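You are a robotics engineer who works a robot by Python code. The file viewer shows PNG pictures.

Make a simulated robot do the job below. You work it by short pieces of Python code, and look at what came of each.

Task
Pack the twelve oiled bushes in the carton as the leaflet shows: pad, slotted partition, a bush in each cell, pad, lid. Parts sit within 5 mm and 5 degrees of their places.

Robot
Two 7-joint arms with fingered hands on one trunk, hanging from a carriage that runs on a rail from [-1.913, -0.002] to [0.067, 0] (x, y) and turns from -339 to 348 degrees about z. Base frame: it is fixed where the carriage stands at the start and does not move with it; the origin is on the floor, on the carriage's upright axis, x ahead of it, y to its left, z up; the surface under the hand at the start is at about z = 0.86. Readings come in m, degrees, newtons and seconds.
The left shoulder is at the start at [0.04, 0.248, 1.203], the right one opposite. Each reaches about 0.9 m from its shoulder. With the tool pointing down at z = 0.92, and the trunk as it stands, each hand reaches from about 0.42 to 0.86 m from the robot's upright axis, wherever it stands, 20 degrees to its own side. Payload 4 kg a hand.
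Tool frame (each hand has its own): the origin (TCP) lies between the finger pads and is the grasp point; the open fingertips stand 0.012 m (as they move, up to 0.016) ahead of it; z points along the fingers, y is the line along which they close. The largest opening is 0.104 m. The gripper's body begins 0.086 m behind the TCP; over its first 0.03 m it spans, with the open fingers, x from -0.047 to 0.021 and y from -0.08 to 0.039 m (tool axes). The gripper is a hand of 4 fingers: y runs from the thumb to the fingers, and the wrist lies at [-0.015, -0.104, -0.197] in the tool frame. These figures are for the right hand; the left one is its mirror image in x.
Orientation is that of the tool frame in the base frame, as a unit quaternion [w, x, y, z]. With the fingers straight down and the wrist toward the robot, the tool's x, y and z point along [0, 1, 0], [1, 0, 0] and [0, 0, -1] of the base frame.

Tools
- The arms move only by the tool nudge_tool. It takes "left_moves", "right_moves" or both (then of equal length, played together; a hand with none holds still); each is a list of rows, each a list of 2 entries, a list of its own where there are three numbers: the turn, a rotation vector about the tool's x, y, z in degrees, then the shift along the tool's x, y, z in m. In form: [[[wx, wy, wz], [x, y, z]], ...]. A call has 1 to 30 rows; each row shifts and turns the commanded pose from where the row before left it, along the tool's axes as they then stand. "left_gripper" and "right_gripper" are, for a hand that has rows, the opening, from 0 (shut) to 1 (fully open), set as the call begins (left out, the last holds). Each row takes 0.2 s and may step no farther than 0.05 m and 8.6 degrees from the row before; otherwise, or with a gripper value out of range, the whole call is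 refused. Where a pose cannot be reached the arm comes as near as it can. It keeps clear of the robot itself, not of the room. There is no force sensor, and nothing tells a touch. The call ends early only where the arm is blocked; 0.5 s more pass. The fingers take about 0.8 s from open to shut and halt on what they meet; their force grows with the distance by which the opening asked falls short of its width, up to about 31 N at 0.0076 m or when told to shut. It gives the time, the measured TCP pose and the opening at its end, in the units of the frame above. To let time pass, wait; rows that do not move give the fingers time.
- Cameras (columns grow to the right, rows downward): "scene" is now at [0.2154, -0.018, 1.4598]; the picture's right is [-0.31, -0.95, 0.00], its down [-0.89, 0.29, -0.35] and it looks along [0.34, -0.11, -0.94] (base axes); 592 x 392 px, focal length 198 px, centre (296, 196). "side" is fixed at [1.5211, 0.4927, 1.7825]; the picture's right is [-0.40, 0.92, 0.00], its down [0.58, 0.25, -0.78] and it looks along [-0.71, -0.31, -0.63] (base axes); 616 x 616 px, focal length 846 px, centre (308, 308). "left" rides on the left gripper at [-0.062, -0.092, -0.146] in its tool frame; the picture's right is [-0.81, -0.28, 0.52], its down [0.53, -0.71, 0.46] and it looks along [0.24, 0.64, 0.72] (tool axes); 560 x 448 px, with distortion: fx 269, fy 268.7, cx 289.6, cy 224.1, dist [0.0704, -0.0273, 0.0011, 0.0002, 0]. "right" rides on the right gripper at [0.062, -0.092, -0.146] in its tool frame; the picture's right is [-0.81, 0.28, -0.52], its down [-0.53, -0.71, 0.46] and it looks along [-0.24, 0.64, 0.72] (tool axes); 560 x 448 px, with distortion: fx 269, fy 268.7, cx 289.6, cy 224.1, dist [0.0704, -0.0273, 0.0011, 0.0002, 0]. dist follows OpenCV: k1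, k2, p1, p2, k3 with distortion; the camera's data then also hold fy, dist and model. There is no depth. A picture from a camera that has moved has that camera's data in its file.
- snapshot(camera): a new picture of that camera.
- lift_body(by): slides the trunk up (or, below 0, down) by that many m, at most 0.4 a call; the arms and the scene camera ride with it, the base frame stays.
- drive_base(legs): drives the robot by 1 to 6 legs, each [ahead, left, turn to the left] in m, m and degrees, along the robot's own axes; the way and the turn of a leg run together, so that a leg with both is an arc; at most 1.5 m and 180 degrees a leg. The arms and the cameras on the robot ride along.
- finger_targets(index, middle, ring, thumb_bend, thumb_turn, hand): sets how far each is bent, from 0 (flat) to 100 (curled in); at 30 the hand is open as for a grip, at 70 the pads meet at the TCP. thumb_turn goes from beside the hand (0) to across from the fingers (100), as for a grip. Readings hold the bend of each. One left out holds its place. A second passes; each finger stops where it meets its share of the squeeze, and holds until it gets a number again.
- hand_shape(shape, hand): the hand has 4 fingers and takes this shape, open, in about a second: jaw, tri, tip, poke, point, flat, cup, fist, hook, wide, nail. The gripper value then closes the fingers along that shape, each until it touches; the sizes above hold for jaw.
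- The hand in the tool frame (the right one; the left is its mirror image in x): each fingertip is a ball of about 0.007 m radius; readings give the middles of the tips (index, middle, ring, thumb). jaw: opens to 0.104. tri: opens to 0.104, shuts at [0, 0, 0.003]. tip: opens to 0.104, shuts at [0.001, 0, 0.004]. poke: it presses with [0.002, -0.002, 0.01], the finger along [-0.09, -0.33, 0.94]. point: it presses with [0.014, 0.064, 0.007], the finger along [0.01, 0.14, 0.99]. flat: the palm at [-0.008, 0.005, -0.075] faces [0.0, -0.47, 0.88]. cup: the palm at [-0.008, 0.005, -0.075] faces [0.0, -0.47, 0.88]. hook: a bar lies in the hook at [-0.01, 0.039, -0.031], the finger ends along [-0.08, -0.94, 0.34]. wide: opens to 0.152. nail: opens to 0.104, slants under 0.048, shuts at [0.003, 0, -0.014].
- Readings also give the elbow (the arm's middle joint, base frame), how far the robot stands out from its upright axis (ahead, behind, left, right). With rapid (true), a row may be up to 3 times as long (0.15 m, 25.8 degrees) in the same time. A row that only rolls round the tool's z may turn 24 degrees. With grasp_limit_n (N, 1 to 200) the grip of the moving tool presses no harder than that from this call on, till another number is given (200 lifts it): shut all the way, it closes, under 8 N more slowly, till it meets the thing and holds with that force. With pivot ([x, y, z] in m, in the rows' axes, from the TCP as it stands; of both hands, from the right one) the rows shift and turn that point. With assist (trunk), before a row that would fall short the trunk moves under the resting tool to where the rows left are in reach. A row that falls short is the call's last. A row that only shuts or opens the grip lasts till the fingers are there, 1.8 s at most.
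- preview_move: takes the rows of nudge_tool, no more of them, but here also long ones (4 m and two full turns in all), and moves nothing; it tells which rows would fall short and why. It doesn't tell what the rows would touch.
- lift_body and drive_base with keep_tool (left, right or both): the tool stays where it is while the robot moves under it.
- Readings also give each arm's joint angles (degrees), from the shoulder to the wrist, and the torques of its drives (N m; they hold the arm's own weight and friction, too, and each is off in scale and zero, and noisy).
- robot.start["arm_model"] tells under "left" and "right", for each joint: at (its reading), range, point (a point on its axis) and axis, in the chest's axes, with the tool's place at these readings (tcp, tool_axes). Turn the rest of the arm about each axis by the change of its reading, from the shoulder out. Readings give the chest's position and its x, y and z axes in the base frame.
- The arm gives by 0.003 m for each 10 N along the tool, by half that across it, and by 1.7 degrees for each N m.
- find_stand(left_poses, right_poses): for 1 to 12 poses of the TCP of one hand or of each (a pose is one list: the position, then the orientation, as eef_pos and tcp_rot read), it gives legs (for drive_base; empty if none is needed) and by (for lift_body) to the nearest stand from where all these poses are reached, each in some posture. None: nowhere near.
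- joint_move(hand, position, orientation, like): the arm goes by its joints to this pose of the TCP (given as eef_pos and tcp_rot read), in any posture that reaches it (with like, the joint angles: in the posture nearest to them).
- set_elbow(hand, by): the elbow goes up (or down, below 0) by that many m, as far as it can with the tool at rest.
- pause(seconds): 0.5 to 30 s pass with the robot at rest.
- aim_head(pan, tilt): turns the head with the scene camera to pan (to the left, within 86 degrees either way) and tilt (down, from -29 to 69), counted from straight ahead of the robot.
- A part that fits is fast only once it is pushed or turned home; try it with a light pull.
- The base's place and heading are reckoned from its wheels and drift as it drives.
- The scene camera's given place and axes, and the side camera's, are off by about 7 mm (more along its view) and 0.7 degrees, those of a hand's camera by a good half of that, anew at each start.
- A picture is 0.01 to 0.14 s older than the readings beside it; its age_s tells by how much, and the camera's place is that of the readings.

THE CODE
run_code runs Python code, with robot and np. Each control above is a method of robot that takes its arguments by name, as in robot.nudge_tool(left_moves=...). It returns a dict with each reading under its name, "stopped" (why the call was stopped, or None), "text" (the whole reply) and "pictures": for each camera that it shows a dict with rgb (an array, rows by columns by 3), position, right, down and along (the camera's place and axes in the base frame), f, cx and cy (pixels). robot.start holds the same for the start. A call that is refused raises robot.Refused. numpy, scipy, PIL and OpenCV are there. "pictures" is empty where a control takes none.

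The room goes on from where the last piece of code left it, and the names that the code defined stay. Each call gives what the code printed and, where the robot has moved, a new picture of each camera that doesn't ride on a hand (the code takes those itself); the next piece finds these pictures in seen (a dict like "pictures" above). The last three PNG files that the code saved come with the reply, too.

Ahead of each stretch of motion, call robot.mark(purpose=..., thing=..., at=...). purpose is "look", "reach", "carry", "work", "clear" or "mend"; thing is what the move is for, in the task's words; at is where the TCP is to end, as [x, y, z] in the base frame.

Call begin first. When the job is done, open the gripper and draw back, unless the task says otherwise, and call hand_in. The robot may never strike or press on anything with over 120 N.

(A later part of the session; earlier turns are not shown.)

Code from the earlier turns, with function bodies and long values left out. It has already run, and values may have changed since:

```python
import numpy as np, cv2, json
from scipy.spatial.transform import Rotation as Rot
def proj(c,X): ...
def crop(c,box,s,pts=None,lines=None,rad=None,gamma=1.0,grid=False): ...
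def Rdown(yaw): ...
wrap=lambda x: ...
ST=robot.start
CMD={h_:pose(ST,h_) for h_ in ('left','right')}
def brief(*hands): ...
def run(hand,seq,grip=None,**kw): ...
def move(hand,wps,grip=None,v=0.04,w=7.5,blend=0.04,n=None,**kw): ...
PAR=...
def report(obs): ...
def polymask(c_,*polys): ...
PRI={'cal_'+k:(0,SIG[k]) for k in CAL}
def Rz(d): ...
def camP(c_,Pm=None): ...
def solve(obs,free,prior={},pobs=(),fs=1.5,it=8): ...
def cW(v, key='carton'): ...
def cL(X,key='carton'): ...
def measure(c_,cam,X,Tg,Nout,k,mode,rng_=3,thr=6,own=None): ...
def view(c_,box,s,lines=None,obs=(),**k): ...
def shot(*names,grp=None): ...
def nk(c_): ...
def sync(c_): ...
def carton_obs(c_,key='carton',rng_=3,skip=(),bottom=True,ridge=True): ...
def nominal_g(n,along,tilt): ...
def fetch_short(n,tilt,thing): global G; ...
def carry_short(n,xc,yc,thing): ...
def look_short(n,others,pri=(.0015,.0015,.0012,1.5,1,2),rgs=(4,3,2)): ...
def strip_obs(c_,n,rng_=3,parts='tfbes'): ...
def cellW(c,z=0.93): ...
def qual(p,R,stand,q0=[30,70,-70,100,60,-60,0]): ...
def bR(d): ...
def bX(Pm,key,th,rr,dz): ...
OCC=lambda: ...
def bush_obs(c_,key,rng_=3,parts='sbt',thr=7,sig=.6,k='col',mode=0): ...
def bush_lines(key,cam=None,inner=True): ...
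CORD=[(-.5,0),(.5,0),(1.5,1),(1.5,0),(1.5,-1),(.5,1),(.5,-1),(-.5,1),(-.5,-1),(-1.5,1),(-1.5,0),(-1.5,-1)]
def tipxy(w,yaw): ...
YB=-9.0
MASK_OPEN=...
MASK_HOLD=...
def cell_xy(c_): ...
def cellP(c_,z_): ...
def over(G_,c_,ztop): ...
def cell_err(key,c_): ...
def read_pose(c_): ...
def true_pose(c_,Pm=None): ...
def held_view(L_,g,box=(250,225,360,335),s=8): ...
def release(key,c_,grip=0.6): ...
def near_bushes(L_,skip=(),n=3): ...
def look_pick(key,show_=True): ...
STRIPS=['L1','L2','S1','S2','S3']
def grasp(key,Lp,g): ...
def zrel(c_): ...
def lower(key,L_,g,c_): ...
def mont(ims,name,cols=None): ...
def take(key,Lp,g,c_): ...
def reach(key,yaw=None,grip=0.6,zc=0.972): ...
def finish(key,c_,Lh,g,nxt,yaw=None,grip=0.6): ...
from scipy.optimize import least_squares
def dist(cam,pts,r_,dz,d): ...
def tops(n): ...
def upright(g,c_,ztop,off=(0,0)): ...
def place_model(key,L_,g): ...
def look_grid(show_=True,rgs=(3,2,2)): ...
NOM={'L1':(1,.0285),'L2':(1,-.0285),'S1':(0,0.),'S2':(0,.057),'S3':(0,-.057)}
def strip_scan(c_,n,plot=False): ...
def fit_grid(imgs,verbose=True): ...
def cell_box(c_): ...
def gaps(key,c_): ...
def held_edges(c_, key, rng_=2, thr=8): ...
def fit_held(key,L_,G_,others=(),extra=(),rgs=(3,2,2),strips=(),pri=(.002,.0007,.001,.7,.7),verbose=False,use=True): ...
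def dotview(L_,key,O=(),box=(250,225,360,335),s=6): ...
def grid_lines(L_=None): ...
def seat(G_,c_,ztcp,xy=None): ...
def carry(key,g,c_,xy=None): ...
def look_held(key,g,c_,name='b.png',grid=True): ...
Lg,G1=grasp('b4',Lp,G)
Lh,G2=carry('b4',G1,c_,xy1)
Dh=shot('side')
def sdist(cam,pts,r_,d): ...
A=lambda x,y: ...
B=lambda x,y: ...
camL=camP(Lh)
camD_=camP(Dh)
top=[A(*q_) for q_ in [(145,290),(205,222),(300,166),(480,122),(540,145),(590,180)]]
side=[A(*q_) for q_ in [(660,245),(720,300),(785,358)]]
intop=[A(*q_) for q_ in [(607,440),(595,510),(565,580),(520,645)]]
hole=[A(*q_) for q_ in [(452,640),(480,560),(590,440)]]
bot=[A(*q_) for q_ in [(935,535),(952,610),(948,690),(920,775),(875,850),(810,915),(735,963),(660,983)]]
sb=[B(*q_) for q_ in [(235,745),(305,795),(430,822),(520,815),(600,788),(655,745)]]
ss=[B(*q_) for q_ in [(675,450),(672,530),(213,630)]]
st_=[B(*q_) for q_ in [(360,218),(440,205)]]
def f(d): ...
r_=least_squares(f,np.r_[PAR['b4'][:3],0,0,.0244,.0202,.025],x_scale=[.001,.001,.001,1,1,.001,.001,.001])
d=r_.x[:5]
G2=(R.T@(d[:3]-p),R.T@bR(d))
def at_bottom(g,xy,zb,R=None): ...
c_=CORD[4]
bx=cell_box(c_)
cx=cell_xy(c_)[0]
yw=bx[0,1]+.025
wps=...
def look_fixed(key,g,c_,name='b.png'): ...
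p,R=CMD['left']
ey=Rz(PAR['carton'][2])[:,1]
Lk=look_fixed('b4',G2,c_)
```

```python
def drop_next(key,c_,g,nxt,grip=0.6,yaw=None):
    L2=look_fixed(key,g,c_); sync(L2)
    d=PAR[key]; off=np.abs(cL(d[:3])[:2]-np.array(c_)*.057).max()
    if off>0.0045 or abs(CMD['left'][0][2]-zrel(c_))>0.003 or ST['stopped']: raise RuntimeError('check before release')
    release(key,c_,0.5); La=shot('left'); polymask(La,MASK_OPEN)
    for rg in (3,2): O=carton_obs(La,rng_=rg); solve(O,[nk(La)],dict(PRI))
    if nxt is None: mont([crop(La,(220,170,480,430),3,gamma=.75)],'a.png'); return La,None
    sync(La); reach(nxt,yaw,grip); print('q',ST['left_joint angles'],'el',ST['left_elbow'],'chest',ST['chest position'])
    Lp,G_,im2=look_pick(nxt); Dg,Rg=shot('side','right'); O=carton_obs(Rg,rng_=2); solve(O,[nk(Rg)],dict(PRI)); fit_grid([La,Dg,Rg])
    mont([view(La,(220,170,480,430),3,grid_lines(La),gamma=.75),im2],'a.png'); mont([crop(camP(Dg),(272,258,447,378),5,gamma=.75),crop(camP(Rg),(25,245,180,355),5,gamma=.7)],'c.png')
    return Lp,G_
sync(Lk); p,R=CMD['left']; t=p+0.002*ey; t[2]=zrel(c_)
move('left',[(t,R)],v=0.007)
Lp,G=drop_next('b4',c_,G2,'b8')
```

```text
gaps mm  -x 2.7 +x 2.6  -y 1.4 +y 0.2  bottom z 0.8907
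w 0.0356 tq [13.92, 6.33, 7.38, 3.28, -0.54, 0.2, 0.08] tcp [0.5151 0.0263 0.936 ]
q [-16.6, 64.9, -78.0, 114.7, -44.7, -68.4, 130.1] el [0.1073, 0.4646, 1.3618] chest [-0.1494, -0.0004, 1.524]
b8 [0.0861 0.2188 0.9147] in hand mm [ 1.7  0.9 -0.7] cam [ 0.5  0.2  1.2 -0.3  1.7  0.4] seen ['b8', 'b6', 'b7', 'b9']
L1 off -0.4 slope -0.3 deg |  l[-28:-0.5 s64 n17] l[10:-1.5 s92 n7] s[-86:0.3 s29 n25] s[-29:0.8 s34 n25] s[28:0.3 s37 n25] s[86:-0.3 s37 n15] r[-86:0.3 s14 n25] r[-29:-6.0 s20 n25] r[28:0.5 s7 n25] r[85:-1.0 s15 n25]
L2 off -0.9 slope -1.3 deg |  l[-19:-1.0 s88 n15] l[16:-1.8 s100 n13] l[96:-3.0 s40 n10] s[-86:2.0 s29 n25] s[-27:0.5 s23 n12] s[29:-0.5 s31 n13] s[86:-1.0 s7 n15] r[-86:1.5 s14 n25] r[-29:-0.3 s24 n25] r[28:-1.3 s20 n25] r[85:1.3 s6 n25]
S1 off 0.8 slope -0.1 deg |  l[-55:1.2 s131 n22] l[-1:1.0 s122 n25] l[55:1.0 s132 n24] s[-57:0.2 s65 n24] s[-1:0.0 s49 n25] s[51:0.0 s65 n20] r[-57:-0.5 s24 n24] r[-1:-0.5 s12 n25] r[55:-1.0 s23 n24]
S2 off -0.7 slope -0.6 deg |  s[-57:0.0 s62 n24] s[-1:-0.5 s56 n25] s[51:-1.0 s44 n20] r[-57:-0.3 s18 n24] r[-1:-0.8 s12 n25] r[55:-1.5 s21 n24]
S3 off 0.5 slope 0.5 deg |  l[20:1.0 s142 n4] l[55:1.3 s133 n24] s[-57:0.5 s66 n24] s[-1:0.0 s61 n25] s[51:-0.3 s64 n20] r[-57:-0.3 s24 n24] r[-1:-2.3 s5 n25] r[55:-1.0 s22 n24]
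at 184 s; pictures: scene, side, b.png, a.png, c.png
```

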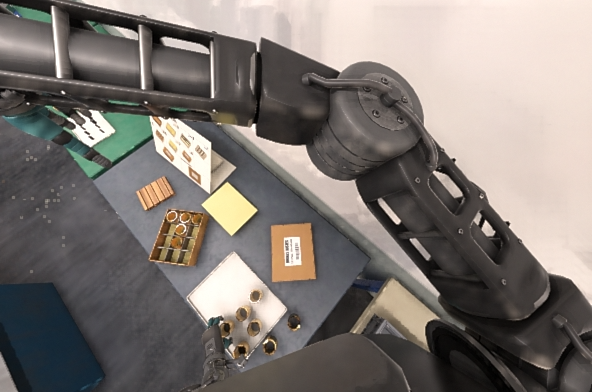

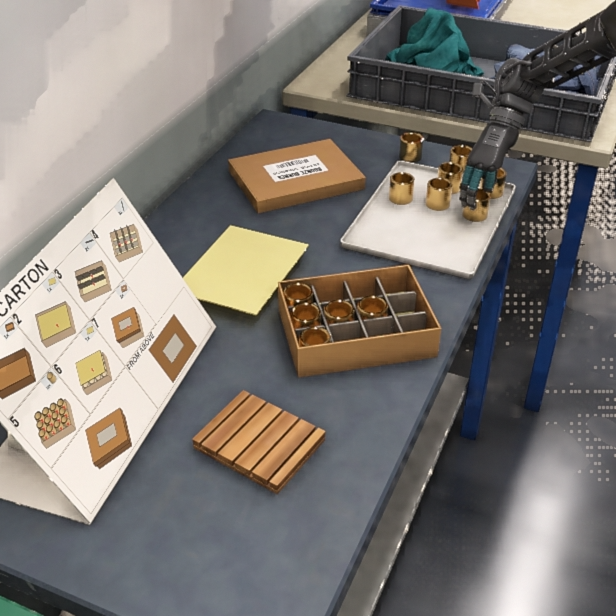

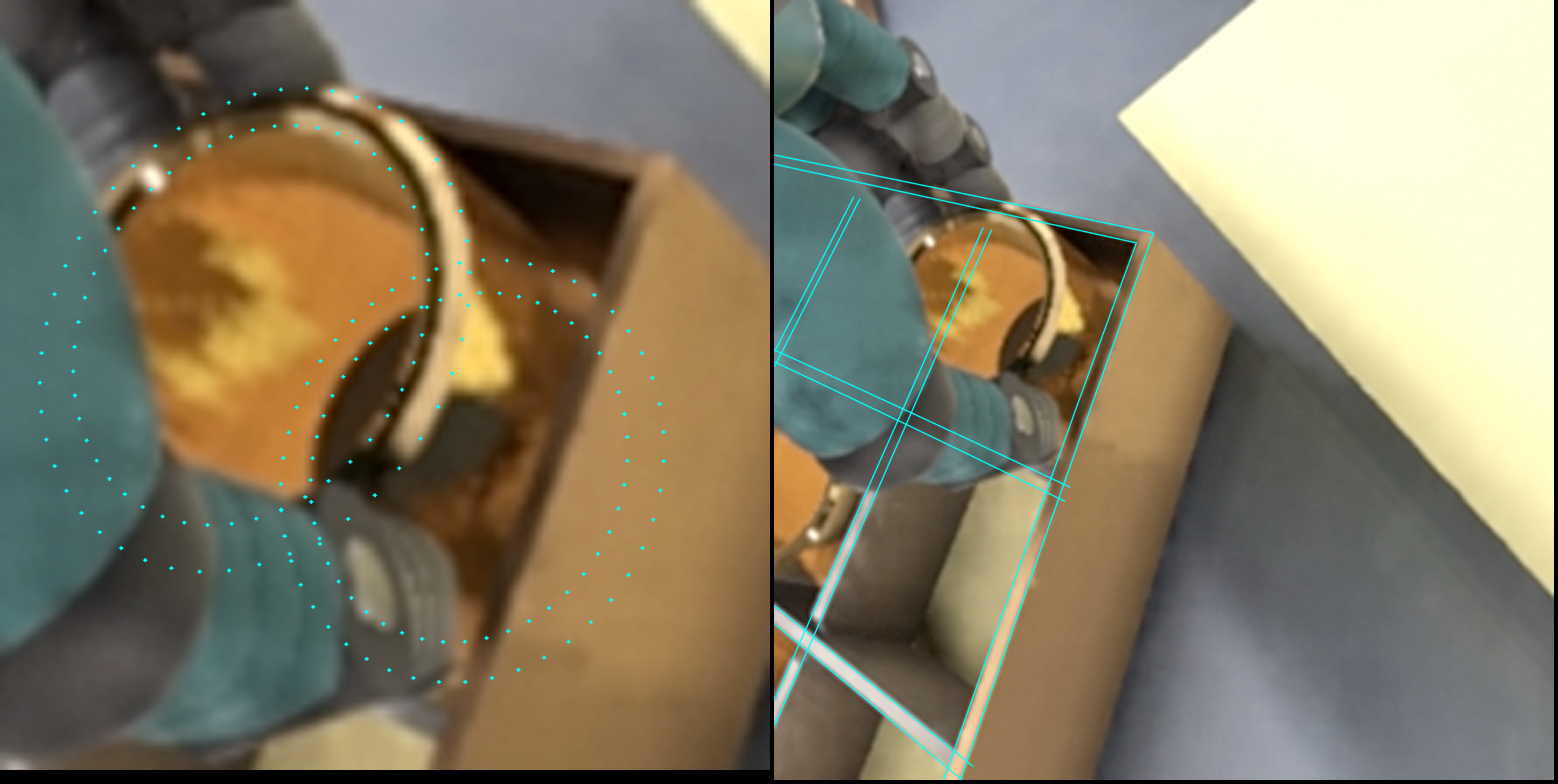

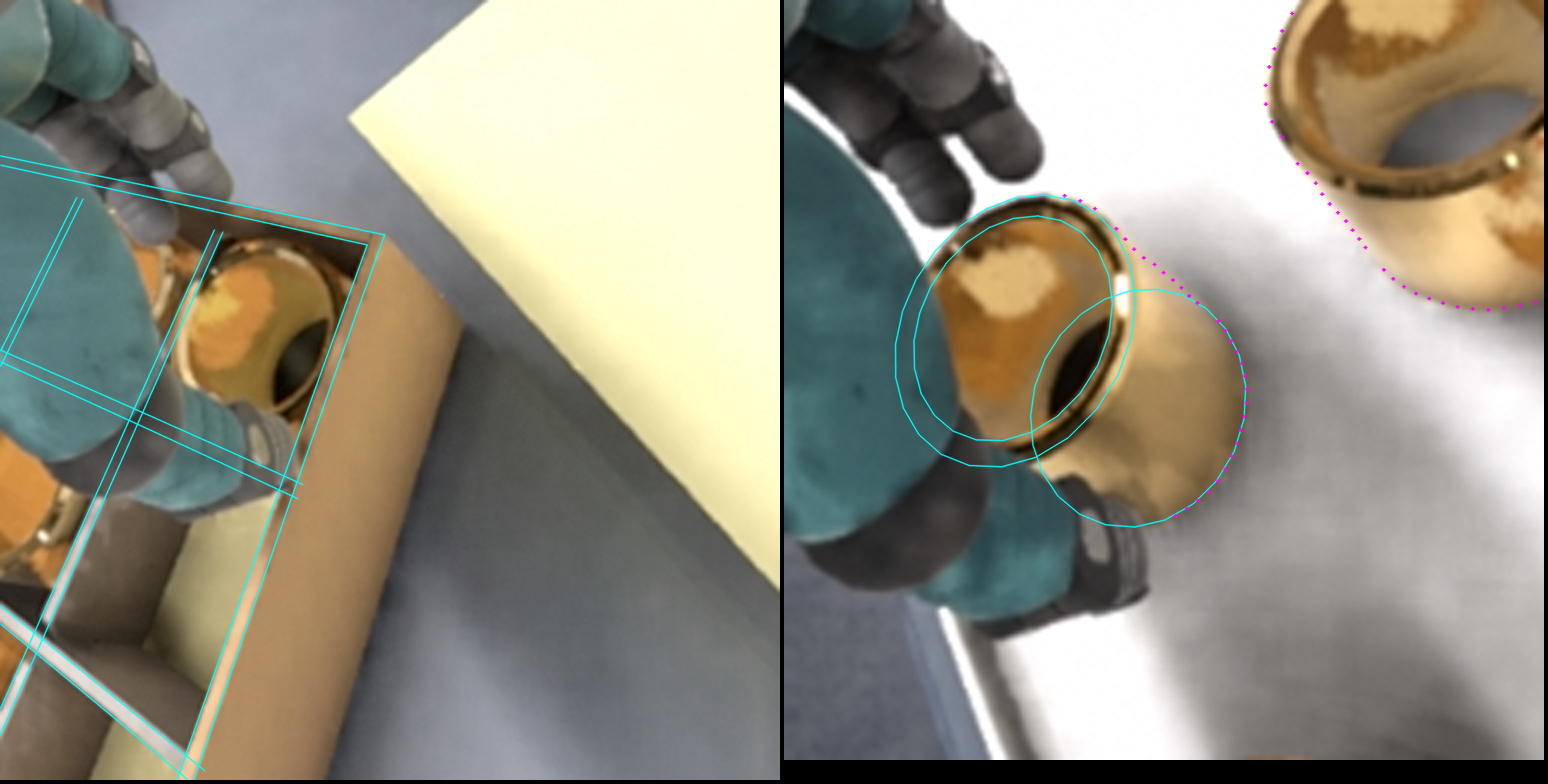

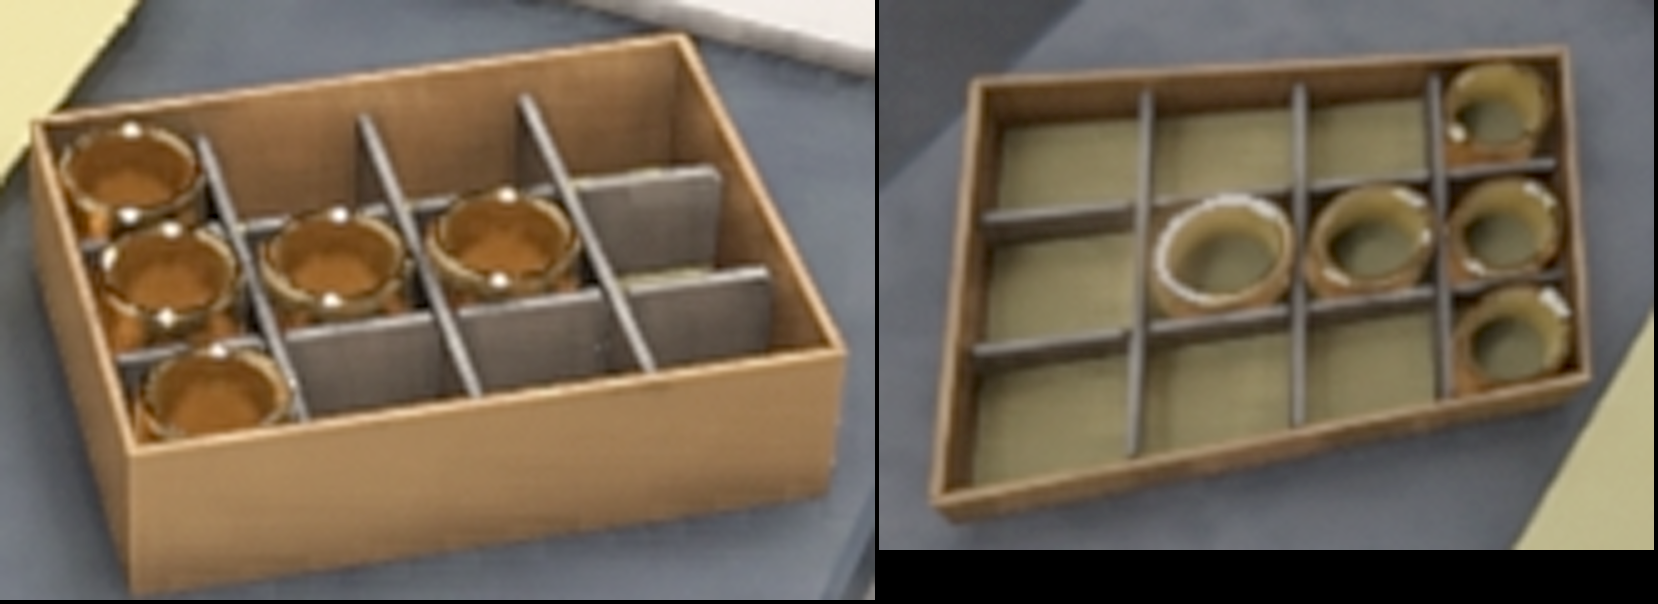

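```python
def held_edges(c_,key,rng_=2,thr=8):
    cam=camP(c_); d=PAR[key]; R=bR(d); out=[]; th=np.linspace(0,2*np.pi,90,endpoint=False); C=R.T@(cam['position']-d[:3]); H_=PAR['bdim'][2]; ri=PAR['bdim'][1]
    Pl=np.c_[ri*np.cos(th),ri*np.sin(th),np.full(len(th),-H_)]; t=(0-C[2])/(Pl[:,2]-C[2]); Q=C+(Pl-C)*t[:,None]; k_=np.hypot(Q[:,0],Q[:,1])<ri-.002
    if k_.sum()<2: return out
    t_=th[k_]; X=bX(PAR,key,t_,1,1.); ok,q_,n,dv=measure(c_,cam,X,np.c_[-np.sin(t_),np.cos(t_),0*t_]@R.T,-np.c_[np.cos(t_),np.sin(t_),0*t_]@R.T,'r',1,rng_,thr,key)
    if ok.sum()>=2: out.append(dict(c=c_,f=lambda Pm,t_=t_[ok]:bX(Pm,key,t_,1,1.),uv=q_[ok],n=n[ok],sig=.6*max(1,np.sqrt(ok.sum()/6)),d=dv[ok],tag=key+' hole'))
    return out
def fit_held(key,L_,G_,others=(),rgs=(3,2,2),pri=(.002,.0007,.001,.5,.5),verbose=False,**k_):
    p,R=read_pose(L_); PAR[key]=np.r_[p+R@G_[0],np.degrees(Rot.from_matrix(R@G_[1]).as_rotvec()[:2])]
    pr=dict(PRI); g0=G_[0].copy(); t0=PAR[key][3:].copy()
    def hp_(Pm):
        p1,R1=true_pose(L_,Pm)
        return np.r_[(R1.T@(Pm[key][:3]-p1)-g0)/np.array(pri[:3]),(Pm[key][3:]-t0)/np.array(pri[3:])]
    pr['hp_']=hp_; free=[key,nk(L_)]
    for rg in rgs:
        O=bush_obs(L_,key,rg,thr=7,parts='b')+bush_obs(L_,key,rg,thr=9,parts='t',k='rb',mode=1,sig=.8)+held_edges(L_,key,rg)+carton_obs(L_,rng_=rg)
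        sd=solve(O,free,pr)
    p,R=true_pose(L_); d=PAR[key]; g=(R.T@(d[:3]-p),R.T@bR(d))
    print(key,'in hand mm',np.round(g[0]*1000,1),'axis',np.round(np.degrees(g[1][:2,2]),2),'bottom',np.round((g[0]+g[1]@[0,0,-.0486])*1000,1),'cam',np.round(PAR[nk(L_)]*1000,1))
    if verbose: report([o_ for o_ in O if o_['tag'].startswith(key)])
    return g,O
keep=PAR['b4'].copy(); print('hand-picked bottom',np.round((G2[0]+G2[1]@[0,0,-.0486])*1000,1),G2[0])
for g0 in ([0,-.0005,-.0055],[.001,-.0005,-.004]):
    g,O=fit_held('b4',Lg,(np.array(g0),Rdown(YB).T),pri=(.001,.0006,.001,.4,.4),verbose=True); i1=dotview(Lg,'b4',O)
    g,O=fit_held('b4',Lh,g,pri=(.0007,.0005,.0008,.5,.5),verbose=True); i2=dotview(Lh,'b4',O)
PAR['b4']=keep; mont([i1,i2],'a.png')
def look_pick(key,L_=None):
    if L_ is None: L_=shot('left'); polymask(L_,MASK_OPEN)
    ks=[key]+near_bushes(L_,[key]); pr=dict(PRI); bd=PAR['bdim'].copy(); PAR['bdim']=np.array([.024,.0203,.0486])
    for m in ks: pr[m]=(PAR[m].copy(),np.array([.0015,.001,.0002,.01,.01]))
    for rg in (4,2,2):
        O=carton_obs(L_,rng_=min(rg,3))
        for m in ks: O+=bush_obs(L_,m,rg,k='rb',mode=1,thr=5)
        solve(O,ks+[nk(L_)],pr)
    PAR['bdim']=bd; p,R=true_pose(L_); g=(R.T@(PAR[key][:3]-p),R.T)
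    print(key,np.round(PAR[key][:3],4),'in hand mm',np.round(g[0]*1000,1),'cam',np.round(PAR[nk(L_)]*1000,1),'seen',ks,'read',ST['left_eef_pos'])
    return L_,g,view(L_,(230,190,420,380),4,bush_lines(key),O)
for m in ('b8','b6','b7','b9','b10'): PAR[m][2]=0.9149
Lp,G,_=look_pick('b8',Lp)
```

```text
hand-picked bottom [ 1.6 -0.2 44.6] [ 0.001  -0.0002 -0.004 ]
b4 in hand mm [ 1.1 -0.2 -5.9] axis [-0.33  0.09] bottom [ 1.4 -0.3 42.7] cam [ 0.  -0.1  0.  -0.6  0.3 -0.4]
le171 b4 bot 19 med 0.15 mad 0.09
le171 b4 top 2 med -0.63 mad 0.04
le171 b4 hole 14 med -0.09 mad 0.07
b4 in hand mm [ 1.  -0.3 -5.6] axis [-0.46  0.35] bottom [ 1.4 -0.6 43. ] cam [ 0.   0.7 -0.1  0.2 -0.   0.9]
le175 b4 bot 18 med -0.06 mad 0.12
le175 b4 top 2 med -0.30 mad 0.04
le175 b4 hole 5 med -0.11 mad 0.06
b4 in hand mm [ 1.4  0.1 -5. ] axis [-0.34 -0.07] bottom [ 1.7  0.1 43.6] cam [ 0.1 -0.1  0.1 -0.6  0.3 -0.5]
le171 b4 bot 19 med 0.02 mad 0.10
le171 b4 top 2 med -0.96 mad 0.01
le171 b4 hole 13 med 0.01 mad 0.04
b4 in hand mm [ 1.2 -0.1 -4.8] axis [-0.54  0.18] bottom [ 1.6 -0.2 43.8] cam [ 0.   0.7 -0.1  0.2  0.   0.9]
le175 b4 bot 18 med -0.12 mad 0.12
le175 b4 top 2 med -0.44 mad 0.04
le175 b4 hole 5 med -0.06 mad 0.05
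b8 [0.0856 0.2181 0.9149] in hand mm [ 0.9  0.  -2.2] cam [ 0.6 -0.  -0.6  0.5 -0.8  0.5] seen ['b8', 'b6', 'b7', 'b9'] read [0.0863, 0.2191, 0.9133]
at 184 s; pictures: a.png
```

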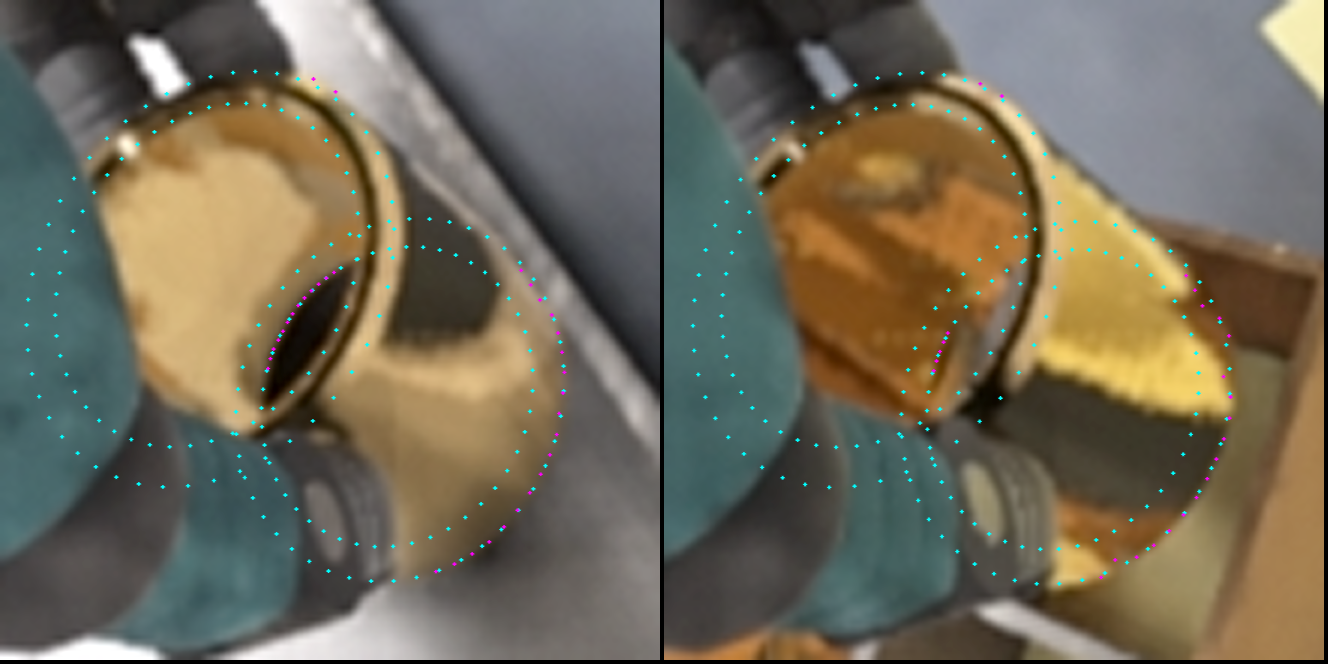

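```python
def grasp(key,Lp,g):
    assert np.abs(g[0][:2]).max()<0.0035 and -0.0065<g[0][2]<-0.001,g[0]
    run('left',[CMD['left']],grip=0.0)
    w=ST['left_gripper_width']; L_=shot('left'); polymask(L_,MASK_HOLD)
    assert 0.033<w<0.043,w
    g2,O=fit_held(key,L_,(np.array([g[0][0],-.0003,g[0][2]+.0005]),g[1]),pri=(.001,.0005,.0008,.4,.4))
    sync(L_); return L_,g2
def look_held(key,g,c_,name='b.png',grid=True):
    L_=shot('left'); polymask(L_,MASK_HOLD)
    g2,O=fit_held(key,L_,(g[0]+[0,0,.0005],g[1]),pri=(.0007,.0005,.0008,.5,.5))
    if grid: fit_grid([L_],verbose=True)
    gaps(key,c_); print('w',ST['left_gripper_width'],'q',ST['left_joint angles'],'tq',ST['left_joint torques'],'chest',ST['chest position'])
    mont([dotview(L_,key,O,s=7),view(L_,(220,170,480,430),3,grid_lines(L_),gamma=.75)],name)
    return L_,g2
c_=CORD[5]
Lg,G1=grasp('b8',Lp,G); Lh,G2=carry('b8',G1,c_)
```

```text
b8 in hand mm [ 0.3 -0.5 -1.6] axis [ 0.08 -0.1 ] bottom [ 0.2 -0.4 47. ] cam [0.3 0.1 0.1 0.5 0.1 0.5]
b8 in hand mm [ 1.3 -0.7 -1.2] axis [-0.23  0.  ] bottom [ 1.5 -0.7 47.4] cam [ 0.6  0.6  0.5  1.2 -1.2  0.1]
L1 off -0.5 slope -0.4 deg |  l[-29:-0.3 s27 n25] l[28:-0.8 s17 n25] l[85:-1.0 s69 n25]
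L2 off -0.6 slope -1.1 deg |  l[-17:-0.3 s25 n13] l[28:-1.3 s60 n25] l[85:-2.2 s61 n25]
S1 off -0.0 slope -0.3 deg |  l[-54:0.2 s73 n21] l[-1:0.0 s31 n25] l[43:-0.2 s31 n12]
S2 off -0.5 slope -0.5 deg |  l[-57:0.0 s76 n24] l[-1:-0.3 s49 n25] l[46:-1.0 s17 n15]
S3 off -0.2 slope -0.0 deg |  l[55:-0.3 s82 n24]
gaps mm  -x 3.2 +x 0.1  -y 2.2 +y 2.5  bottom z 0.9289
w 0.0355 q [32.5, 55.4, -61.8, 71.4, 30.5, -34.0, 59.8] tq [13.46, 9.98, 8.28, 2.08, -0.32, 0.42, 0.08] chest [-0.1495, -0.0003, 1.5242]
at 190 s; pictures: scene, side, b.png
```

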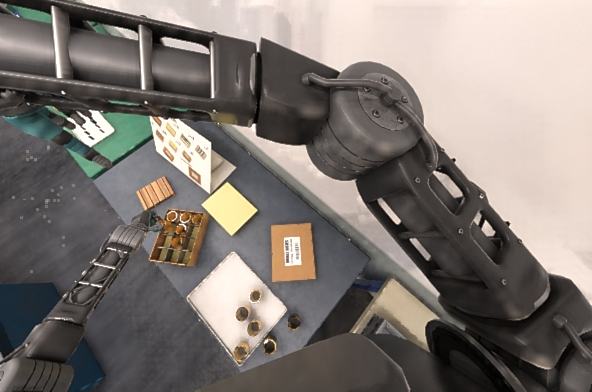

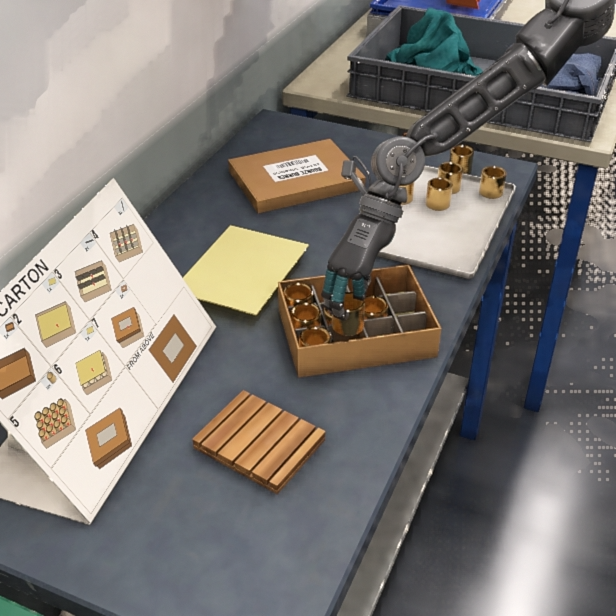

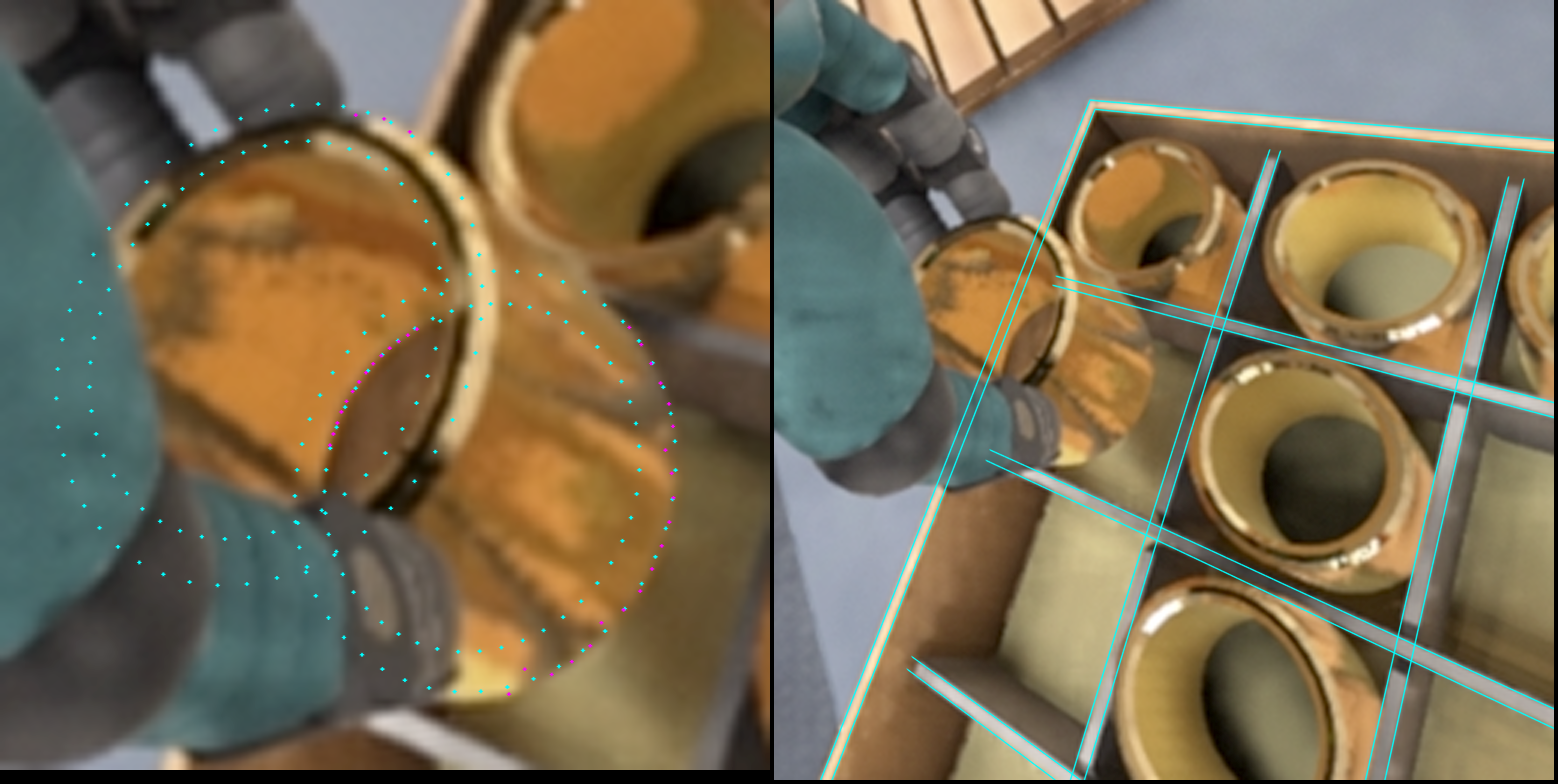

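```python
def to_mouth(key,L_,g,c_,xy=None,xy0=None):
    sync(L_); xy=cell_xy(c_) if xy is None else xy; xy0=xy if xy0 is None else xy0
    wps=[at_bottom(g,xy0,0.9255),at_bottom(g,xy0,0.9195),at_bottom(g,xy,0.916),at_bottom(g,xy,0.9138)]
    move('left',wps,v=0.0045,blend=0.001)
    return look_held(key,(g[0]-[0,0,.0005],g[1]),c_)
def enter(key,L_,g,c_,xy=None):
    sync(L_); xy=cell_xy(c_) if xy is None else xy; nom=np.array(c_)*.057; fin=xy+np.clip(nom-xy,-.0012,.0012)
    w3=at_bottom(g,fin,0.89); w3[0][2]=zrel(c_)
    move('left',[at_bottom(g,xy,0.9122),at_bottom(g,xy,0.905),w3],v=[0.003,0.004,0.008],blend=0.0008)
Lk,G3=to_mouth('b8',Lh,G2,c_)
```

```text
b8 in hand mm [ 1.  -1.  -1.4] axis [-0.6   0.14] bottom [ 1.5 -1.1 47.2] cam [ 0.4  0.1  0.4 -0.2 -0.8  0.5]
L1 off -4.4 slope 2.3 deg |  l[-29:-5.8 s18 n25] l[28:-0.5 s16 n25] l[85:-1.0 s97 n25]
L2 off -0.6 slope -1.1 deg |  l[-16:-0.3 s24 n12] l[28:-1.3 s58 n25] l[85:-2.2 s67 n25]
S1 off 0.2 slope -0.0 deg |  l[-52:0.2 s73 n19] l[-1:0.2 s32 n25] l[39:6.0 s3 n8]
S2 off -0.3 slope -0.3 deg |  l[-55:0.0 s78 n22] l[-1:-0.3 s47 n25] l[48:-0.5 s13 n17]
S3 off -0.1 slope 0.1 deg |  l[55:0.0 s92 n24]
gaps mm  -x 1.1 +x 2.2  -y 5.4 +y 1.8  bottom z 0.9136
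w 0.0353 q [31.7, 53.4, -61.5, 68.6, 28.2, -32.9, 61.0] tq [13.46, 9.99, 7.7, 1.78, -0.36, 0.42, 0.07] chest [-0.1495, -0.0004, 1.5241]
at 191 s; pictures: scene, side, b.png
```

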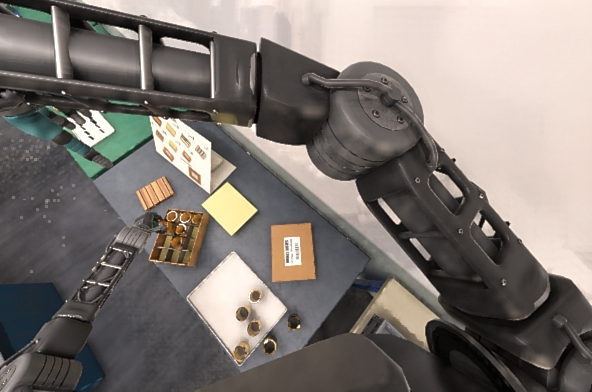

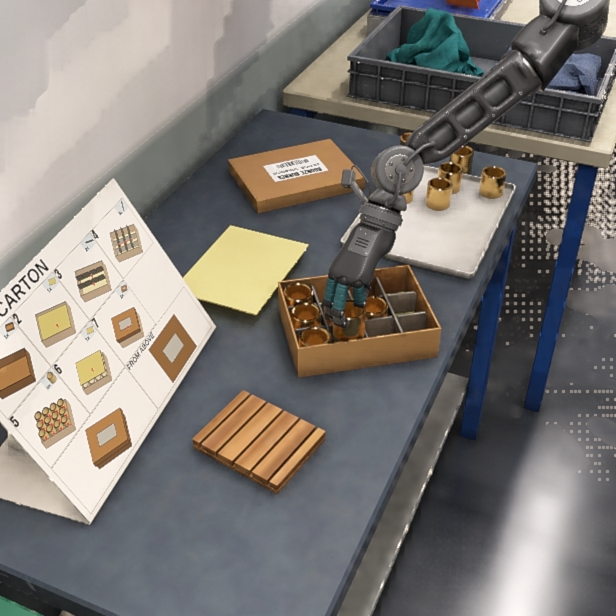

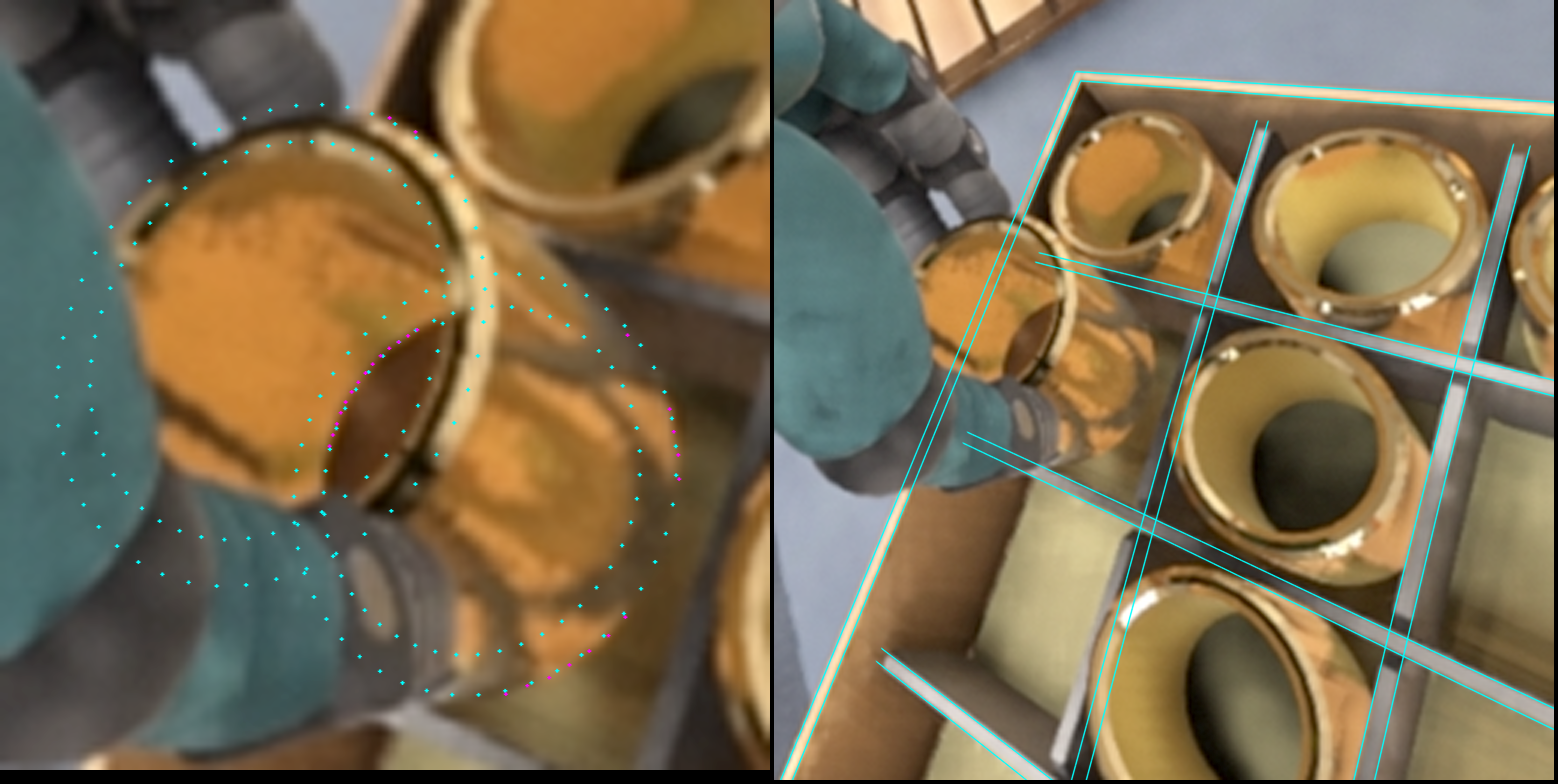

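```python
def fit_grid(imgs,verbose=True):
    for n in STRIPS:
        ax,v0=NOM[n]; rows_=[]; txt=''
        d=PAR['s'+n]; l=cL(d[:3]); sl=np.radians(wrap(d[3]-PAR['carton'][2]-(0 if ax==1 else 90)))*(1 if ax==1 else -1); x=np.array([l[ax]-sl*l[1-ax],sl]); x0=x.copy()
        for c_ in imgs:
            for u_,v_,s_,m_ in strip_scan(c_,n):
                if s_>6 and abs(v_-v0)<.0046:
                    txt+=' %s[%.0f:%.1f s%.0f]'%(c_['name'][0],u_*1000,(v_-v0)*1000,s_)
                    rows_.append((u_,v_,min(1,s_/30)*min(1,m_/12)*{'left':1,'right':.35,'side':.35}[c_['name']]))
        if rows_:
            r_=np.array(rows_); Am=np.c_[np.ones(len(r_)),r_[:,0]]; w=r_[:,2]/.0003**2; P0=np.diag([1/.0015**2,1/.02**2])
            for it in range(8):
                ww=w/(1+((Am@x-r_[:,1])/(.002 if it<2 else .0008))**2)
                x=np.linalg.solve((Am.T*ww)@Am+P0,(Am.T*ww)@r_[:,1]+P0@x0)
        ctr=[0,x[0],d[2]] if ax==1 else [x[0],0,d[2]]; PAR['s'+n]=np.r_[cW(ctr)[:2],0.9109,PAR['carton'][2]+(np.degrees(x[1]) if ax==1 else 90-np.degrees(x[1])),0,0]
        if verbose: print(n,'off %.1f slope %.1f |'%((x[0]-v0)*1000,np.degrees(x[1])),txt)
fit_grid([Lh],False); fit_grid([Lh],False); fit_grid([Lk]); gaps('b8',c_)
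enter('b8',Lk,G3,c_)
Lp,G=drop_next('b8',c_,G3,'b6')
```

```text
L1 off -0.3 slope -0.5 |  l[28:-0.5 s16] l[85:-1.0 s97]
L2 off -0.6 slope -1.1 |  l[-16:-0.3 s24] l[28:-1.3 s58] l[85:-2.2 s67]
S1 off 0.2 slope -0.1 |  l[-52:0.2 s73] l[-1:0.2 s32]
S2 off -0.3 slope -0.3 |  l[-55:0.0 s78] l[-1:-0.3 s47] l[48:-0.5 s13]
S3 off -0.1 slope 0.1 |  l[55:0.0 s92]
gaps mm  -x 1.1 +x 2.1  -y 2.7 +y 1.8  bottom z 0.9136
gaps mm  -x 1.8 +x 1.6  -y 1.5 +y 3.2  bottom z 0.8879
w 0.0354 tq [14.21, 9.24, 6.8, 1.64, -0.13, 0.49, 0.02] tcp [0.5751 0.139  0.9357]
q [-9.2, 45.2, -75.2, 112.6, -36.3, -76.5, 111.2] el [0.0836, 0.397, 1.2759] chest [-0.1494, -0.0003, 1.5239]
b6 [0.087  0.0624 0.915 ] in hand mm [-4.3  1.4 -3.5] cam [-0.3  0.2  0.2 -0.2 -0.3  0. ] seen ['b6', 'b7'] read [0.0855, 0.067, 0.9098]
L1 off -0.1 slope -0.3 |  l[-32:-2.0 s17] l[34:2.7 s36] l[85:-4.0 s110] s[-86:0.3 s31] s[-29:0.8 s37] s[30:0.0 s19] s[86:-0.3 s39] r[-86:0.3 s17] r[28:-0.5 s8] r[85:-1.0 s17]
L2 off -2.5 slope -2.8 |  l[-15:-3.2 s37] l[28:-4.0 s75] s[-86:2.0 s28] s[-27:0.5 s26] s[29:-0.5 s36] s[86:-1.0 s8] r[-86:1.5 s14] r[-29:-0.3 s24] r[28:-1.5 s20]
S1 off -0.3 slope -0.7 |  l[-50:0.5 s86] l[-2:0.0 s25] s[-57:0.2 s64] s[-1:-0.5 s53] s[51:-1.2 s38] r[-57:-0.5 s25] r[-1:-1.0 s20] r[55:4.5 s24]
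S2 off -0.5 slope -0.4 |  l[-55:0.0 s95] l[-1:-0.5 s73] l[54:-0.8 s10] s[-57:0.0 s61] s[-1:-0.5 s52] s[51:-1.0 s28] r[-57:-0.5 s19] r[-1:-0.8 s13] r[55:-1.0 s16]
S3 off 0.2 slope 0.3 |  l[55:0.8 s145] s[-57:0.5 s63] s[-1:0.0 s59] s[51:0.0 s63] r[-57:-0.5 s26] r[55:-0.8 s21]
at 198 s; pictures: scene, side, b.png, a.png, c.png
```

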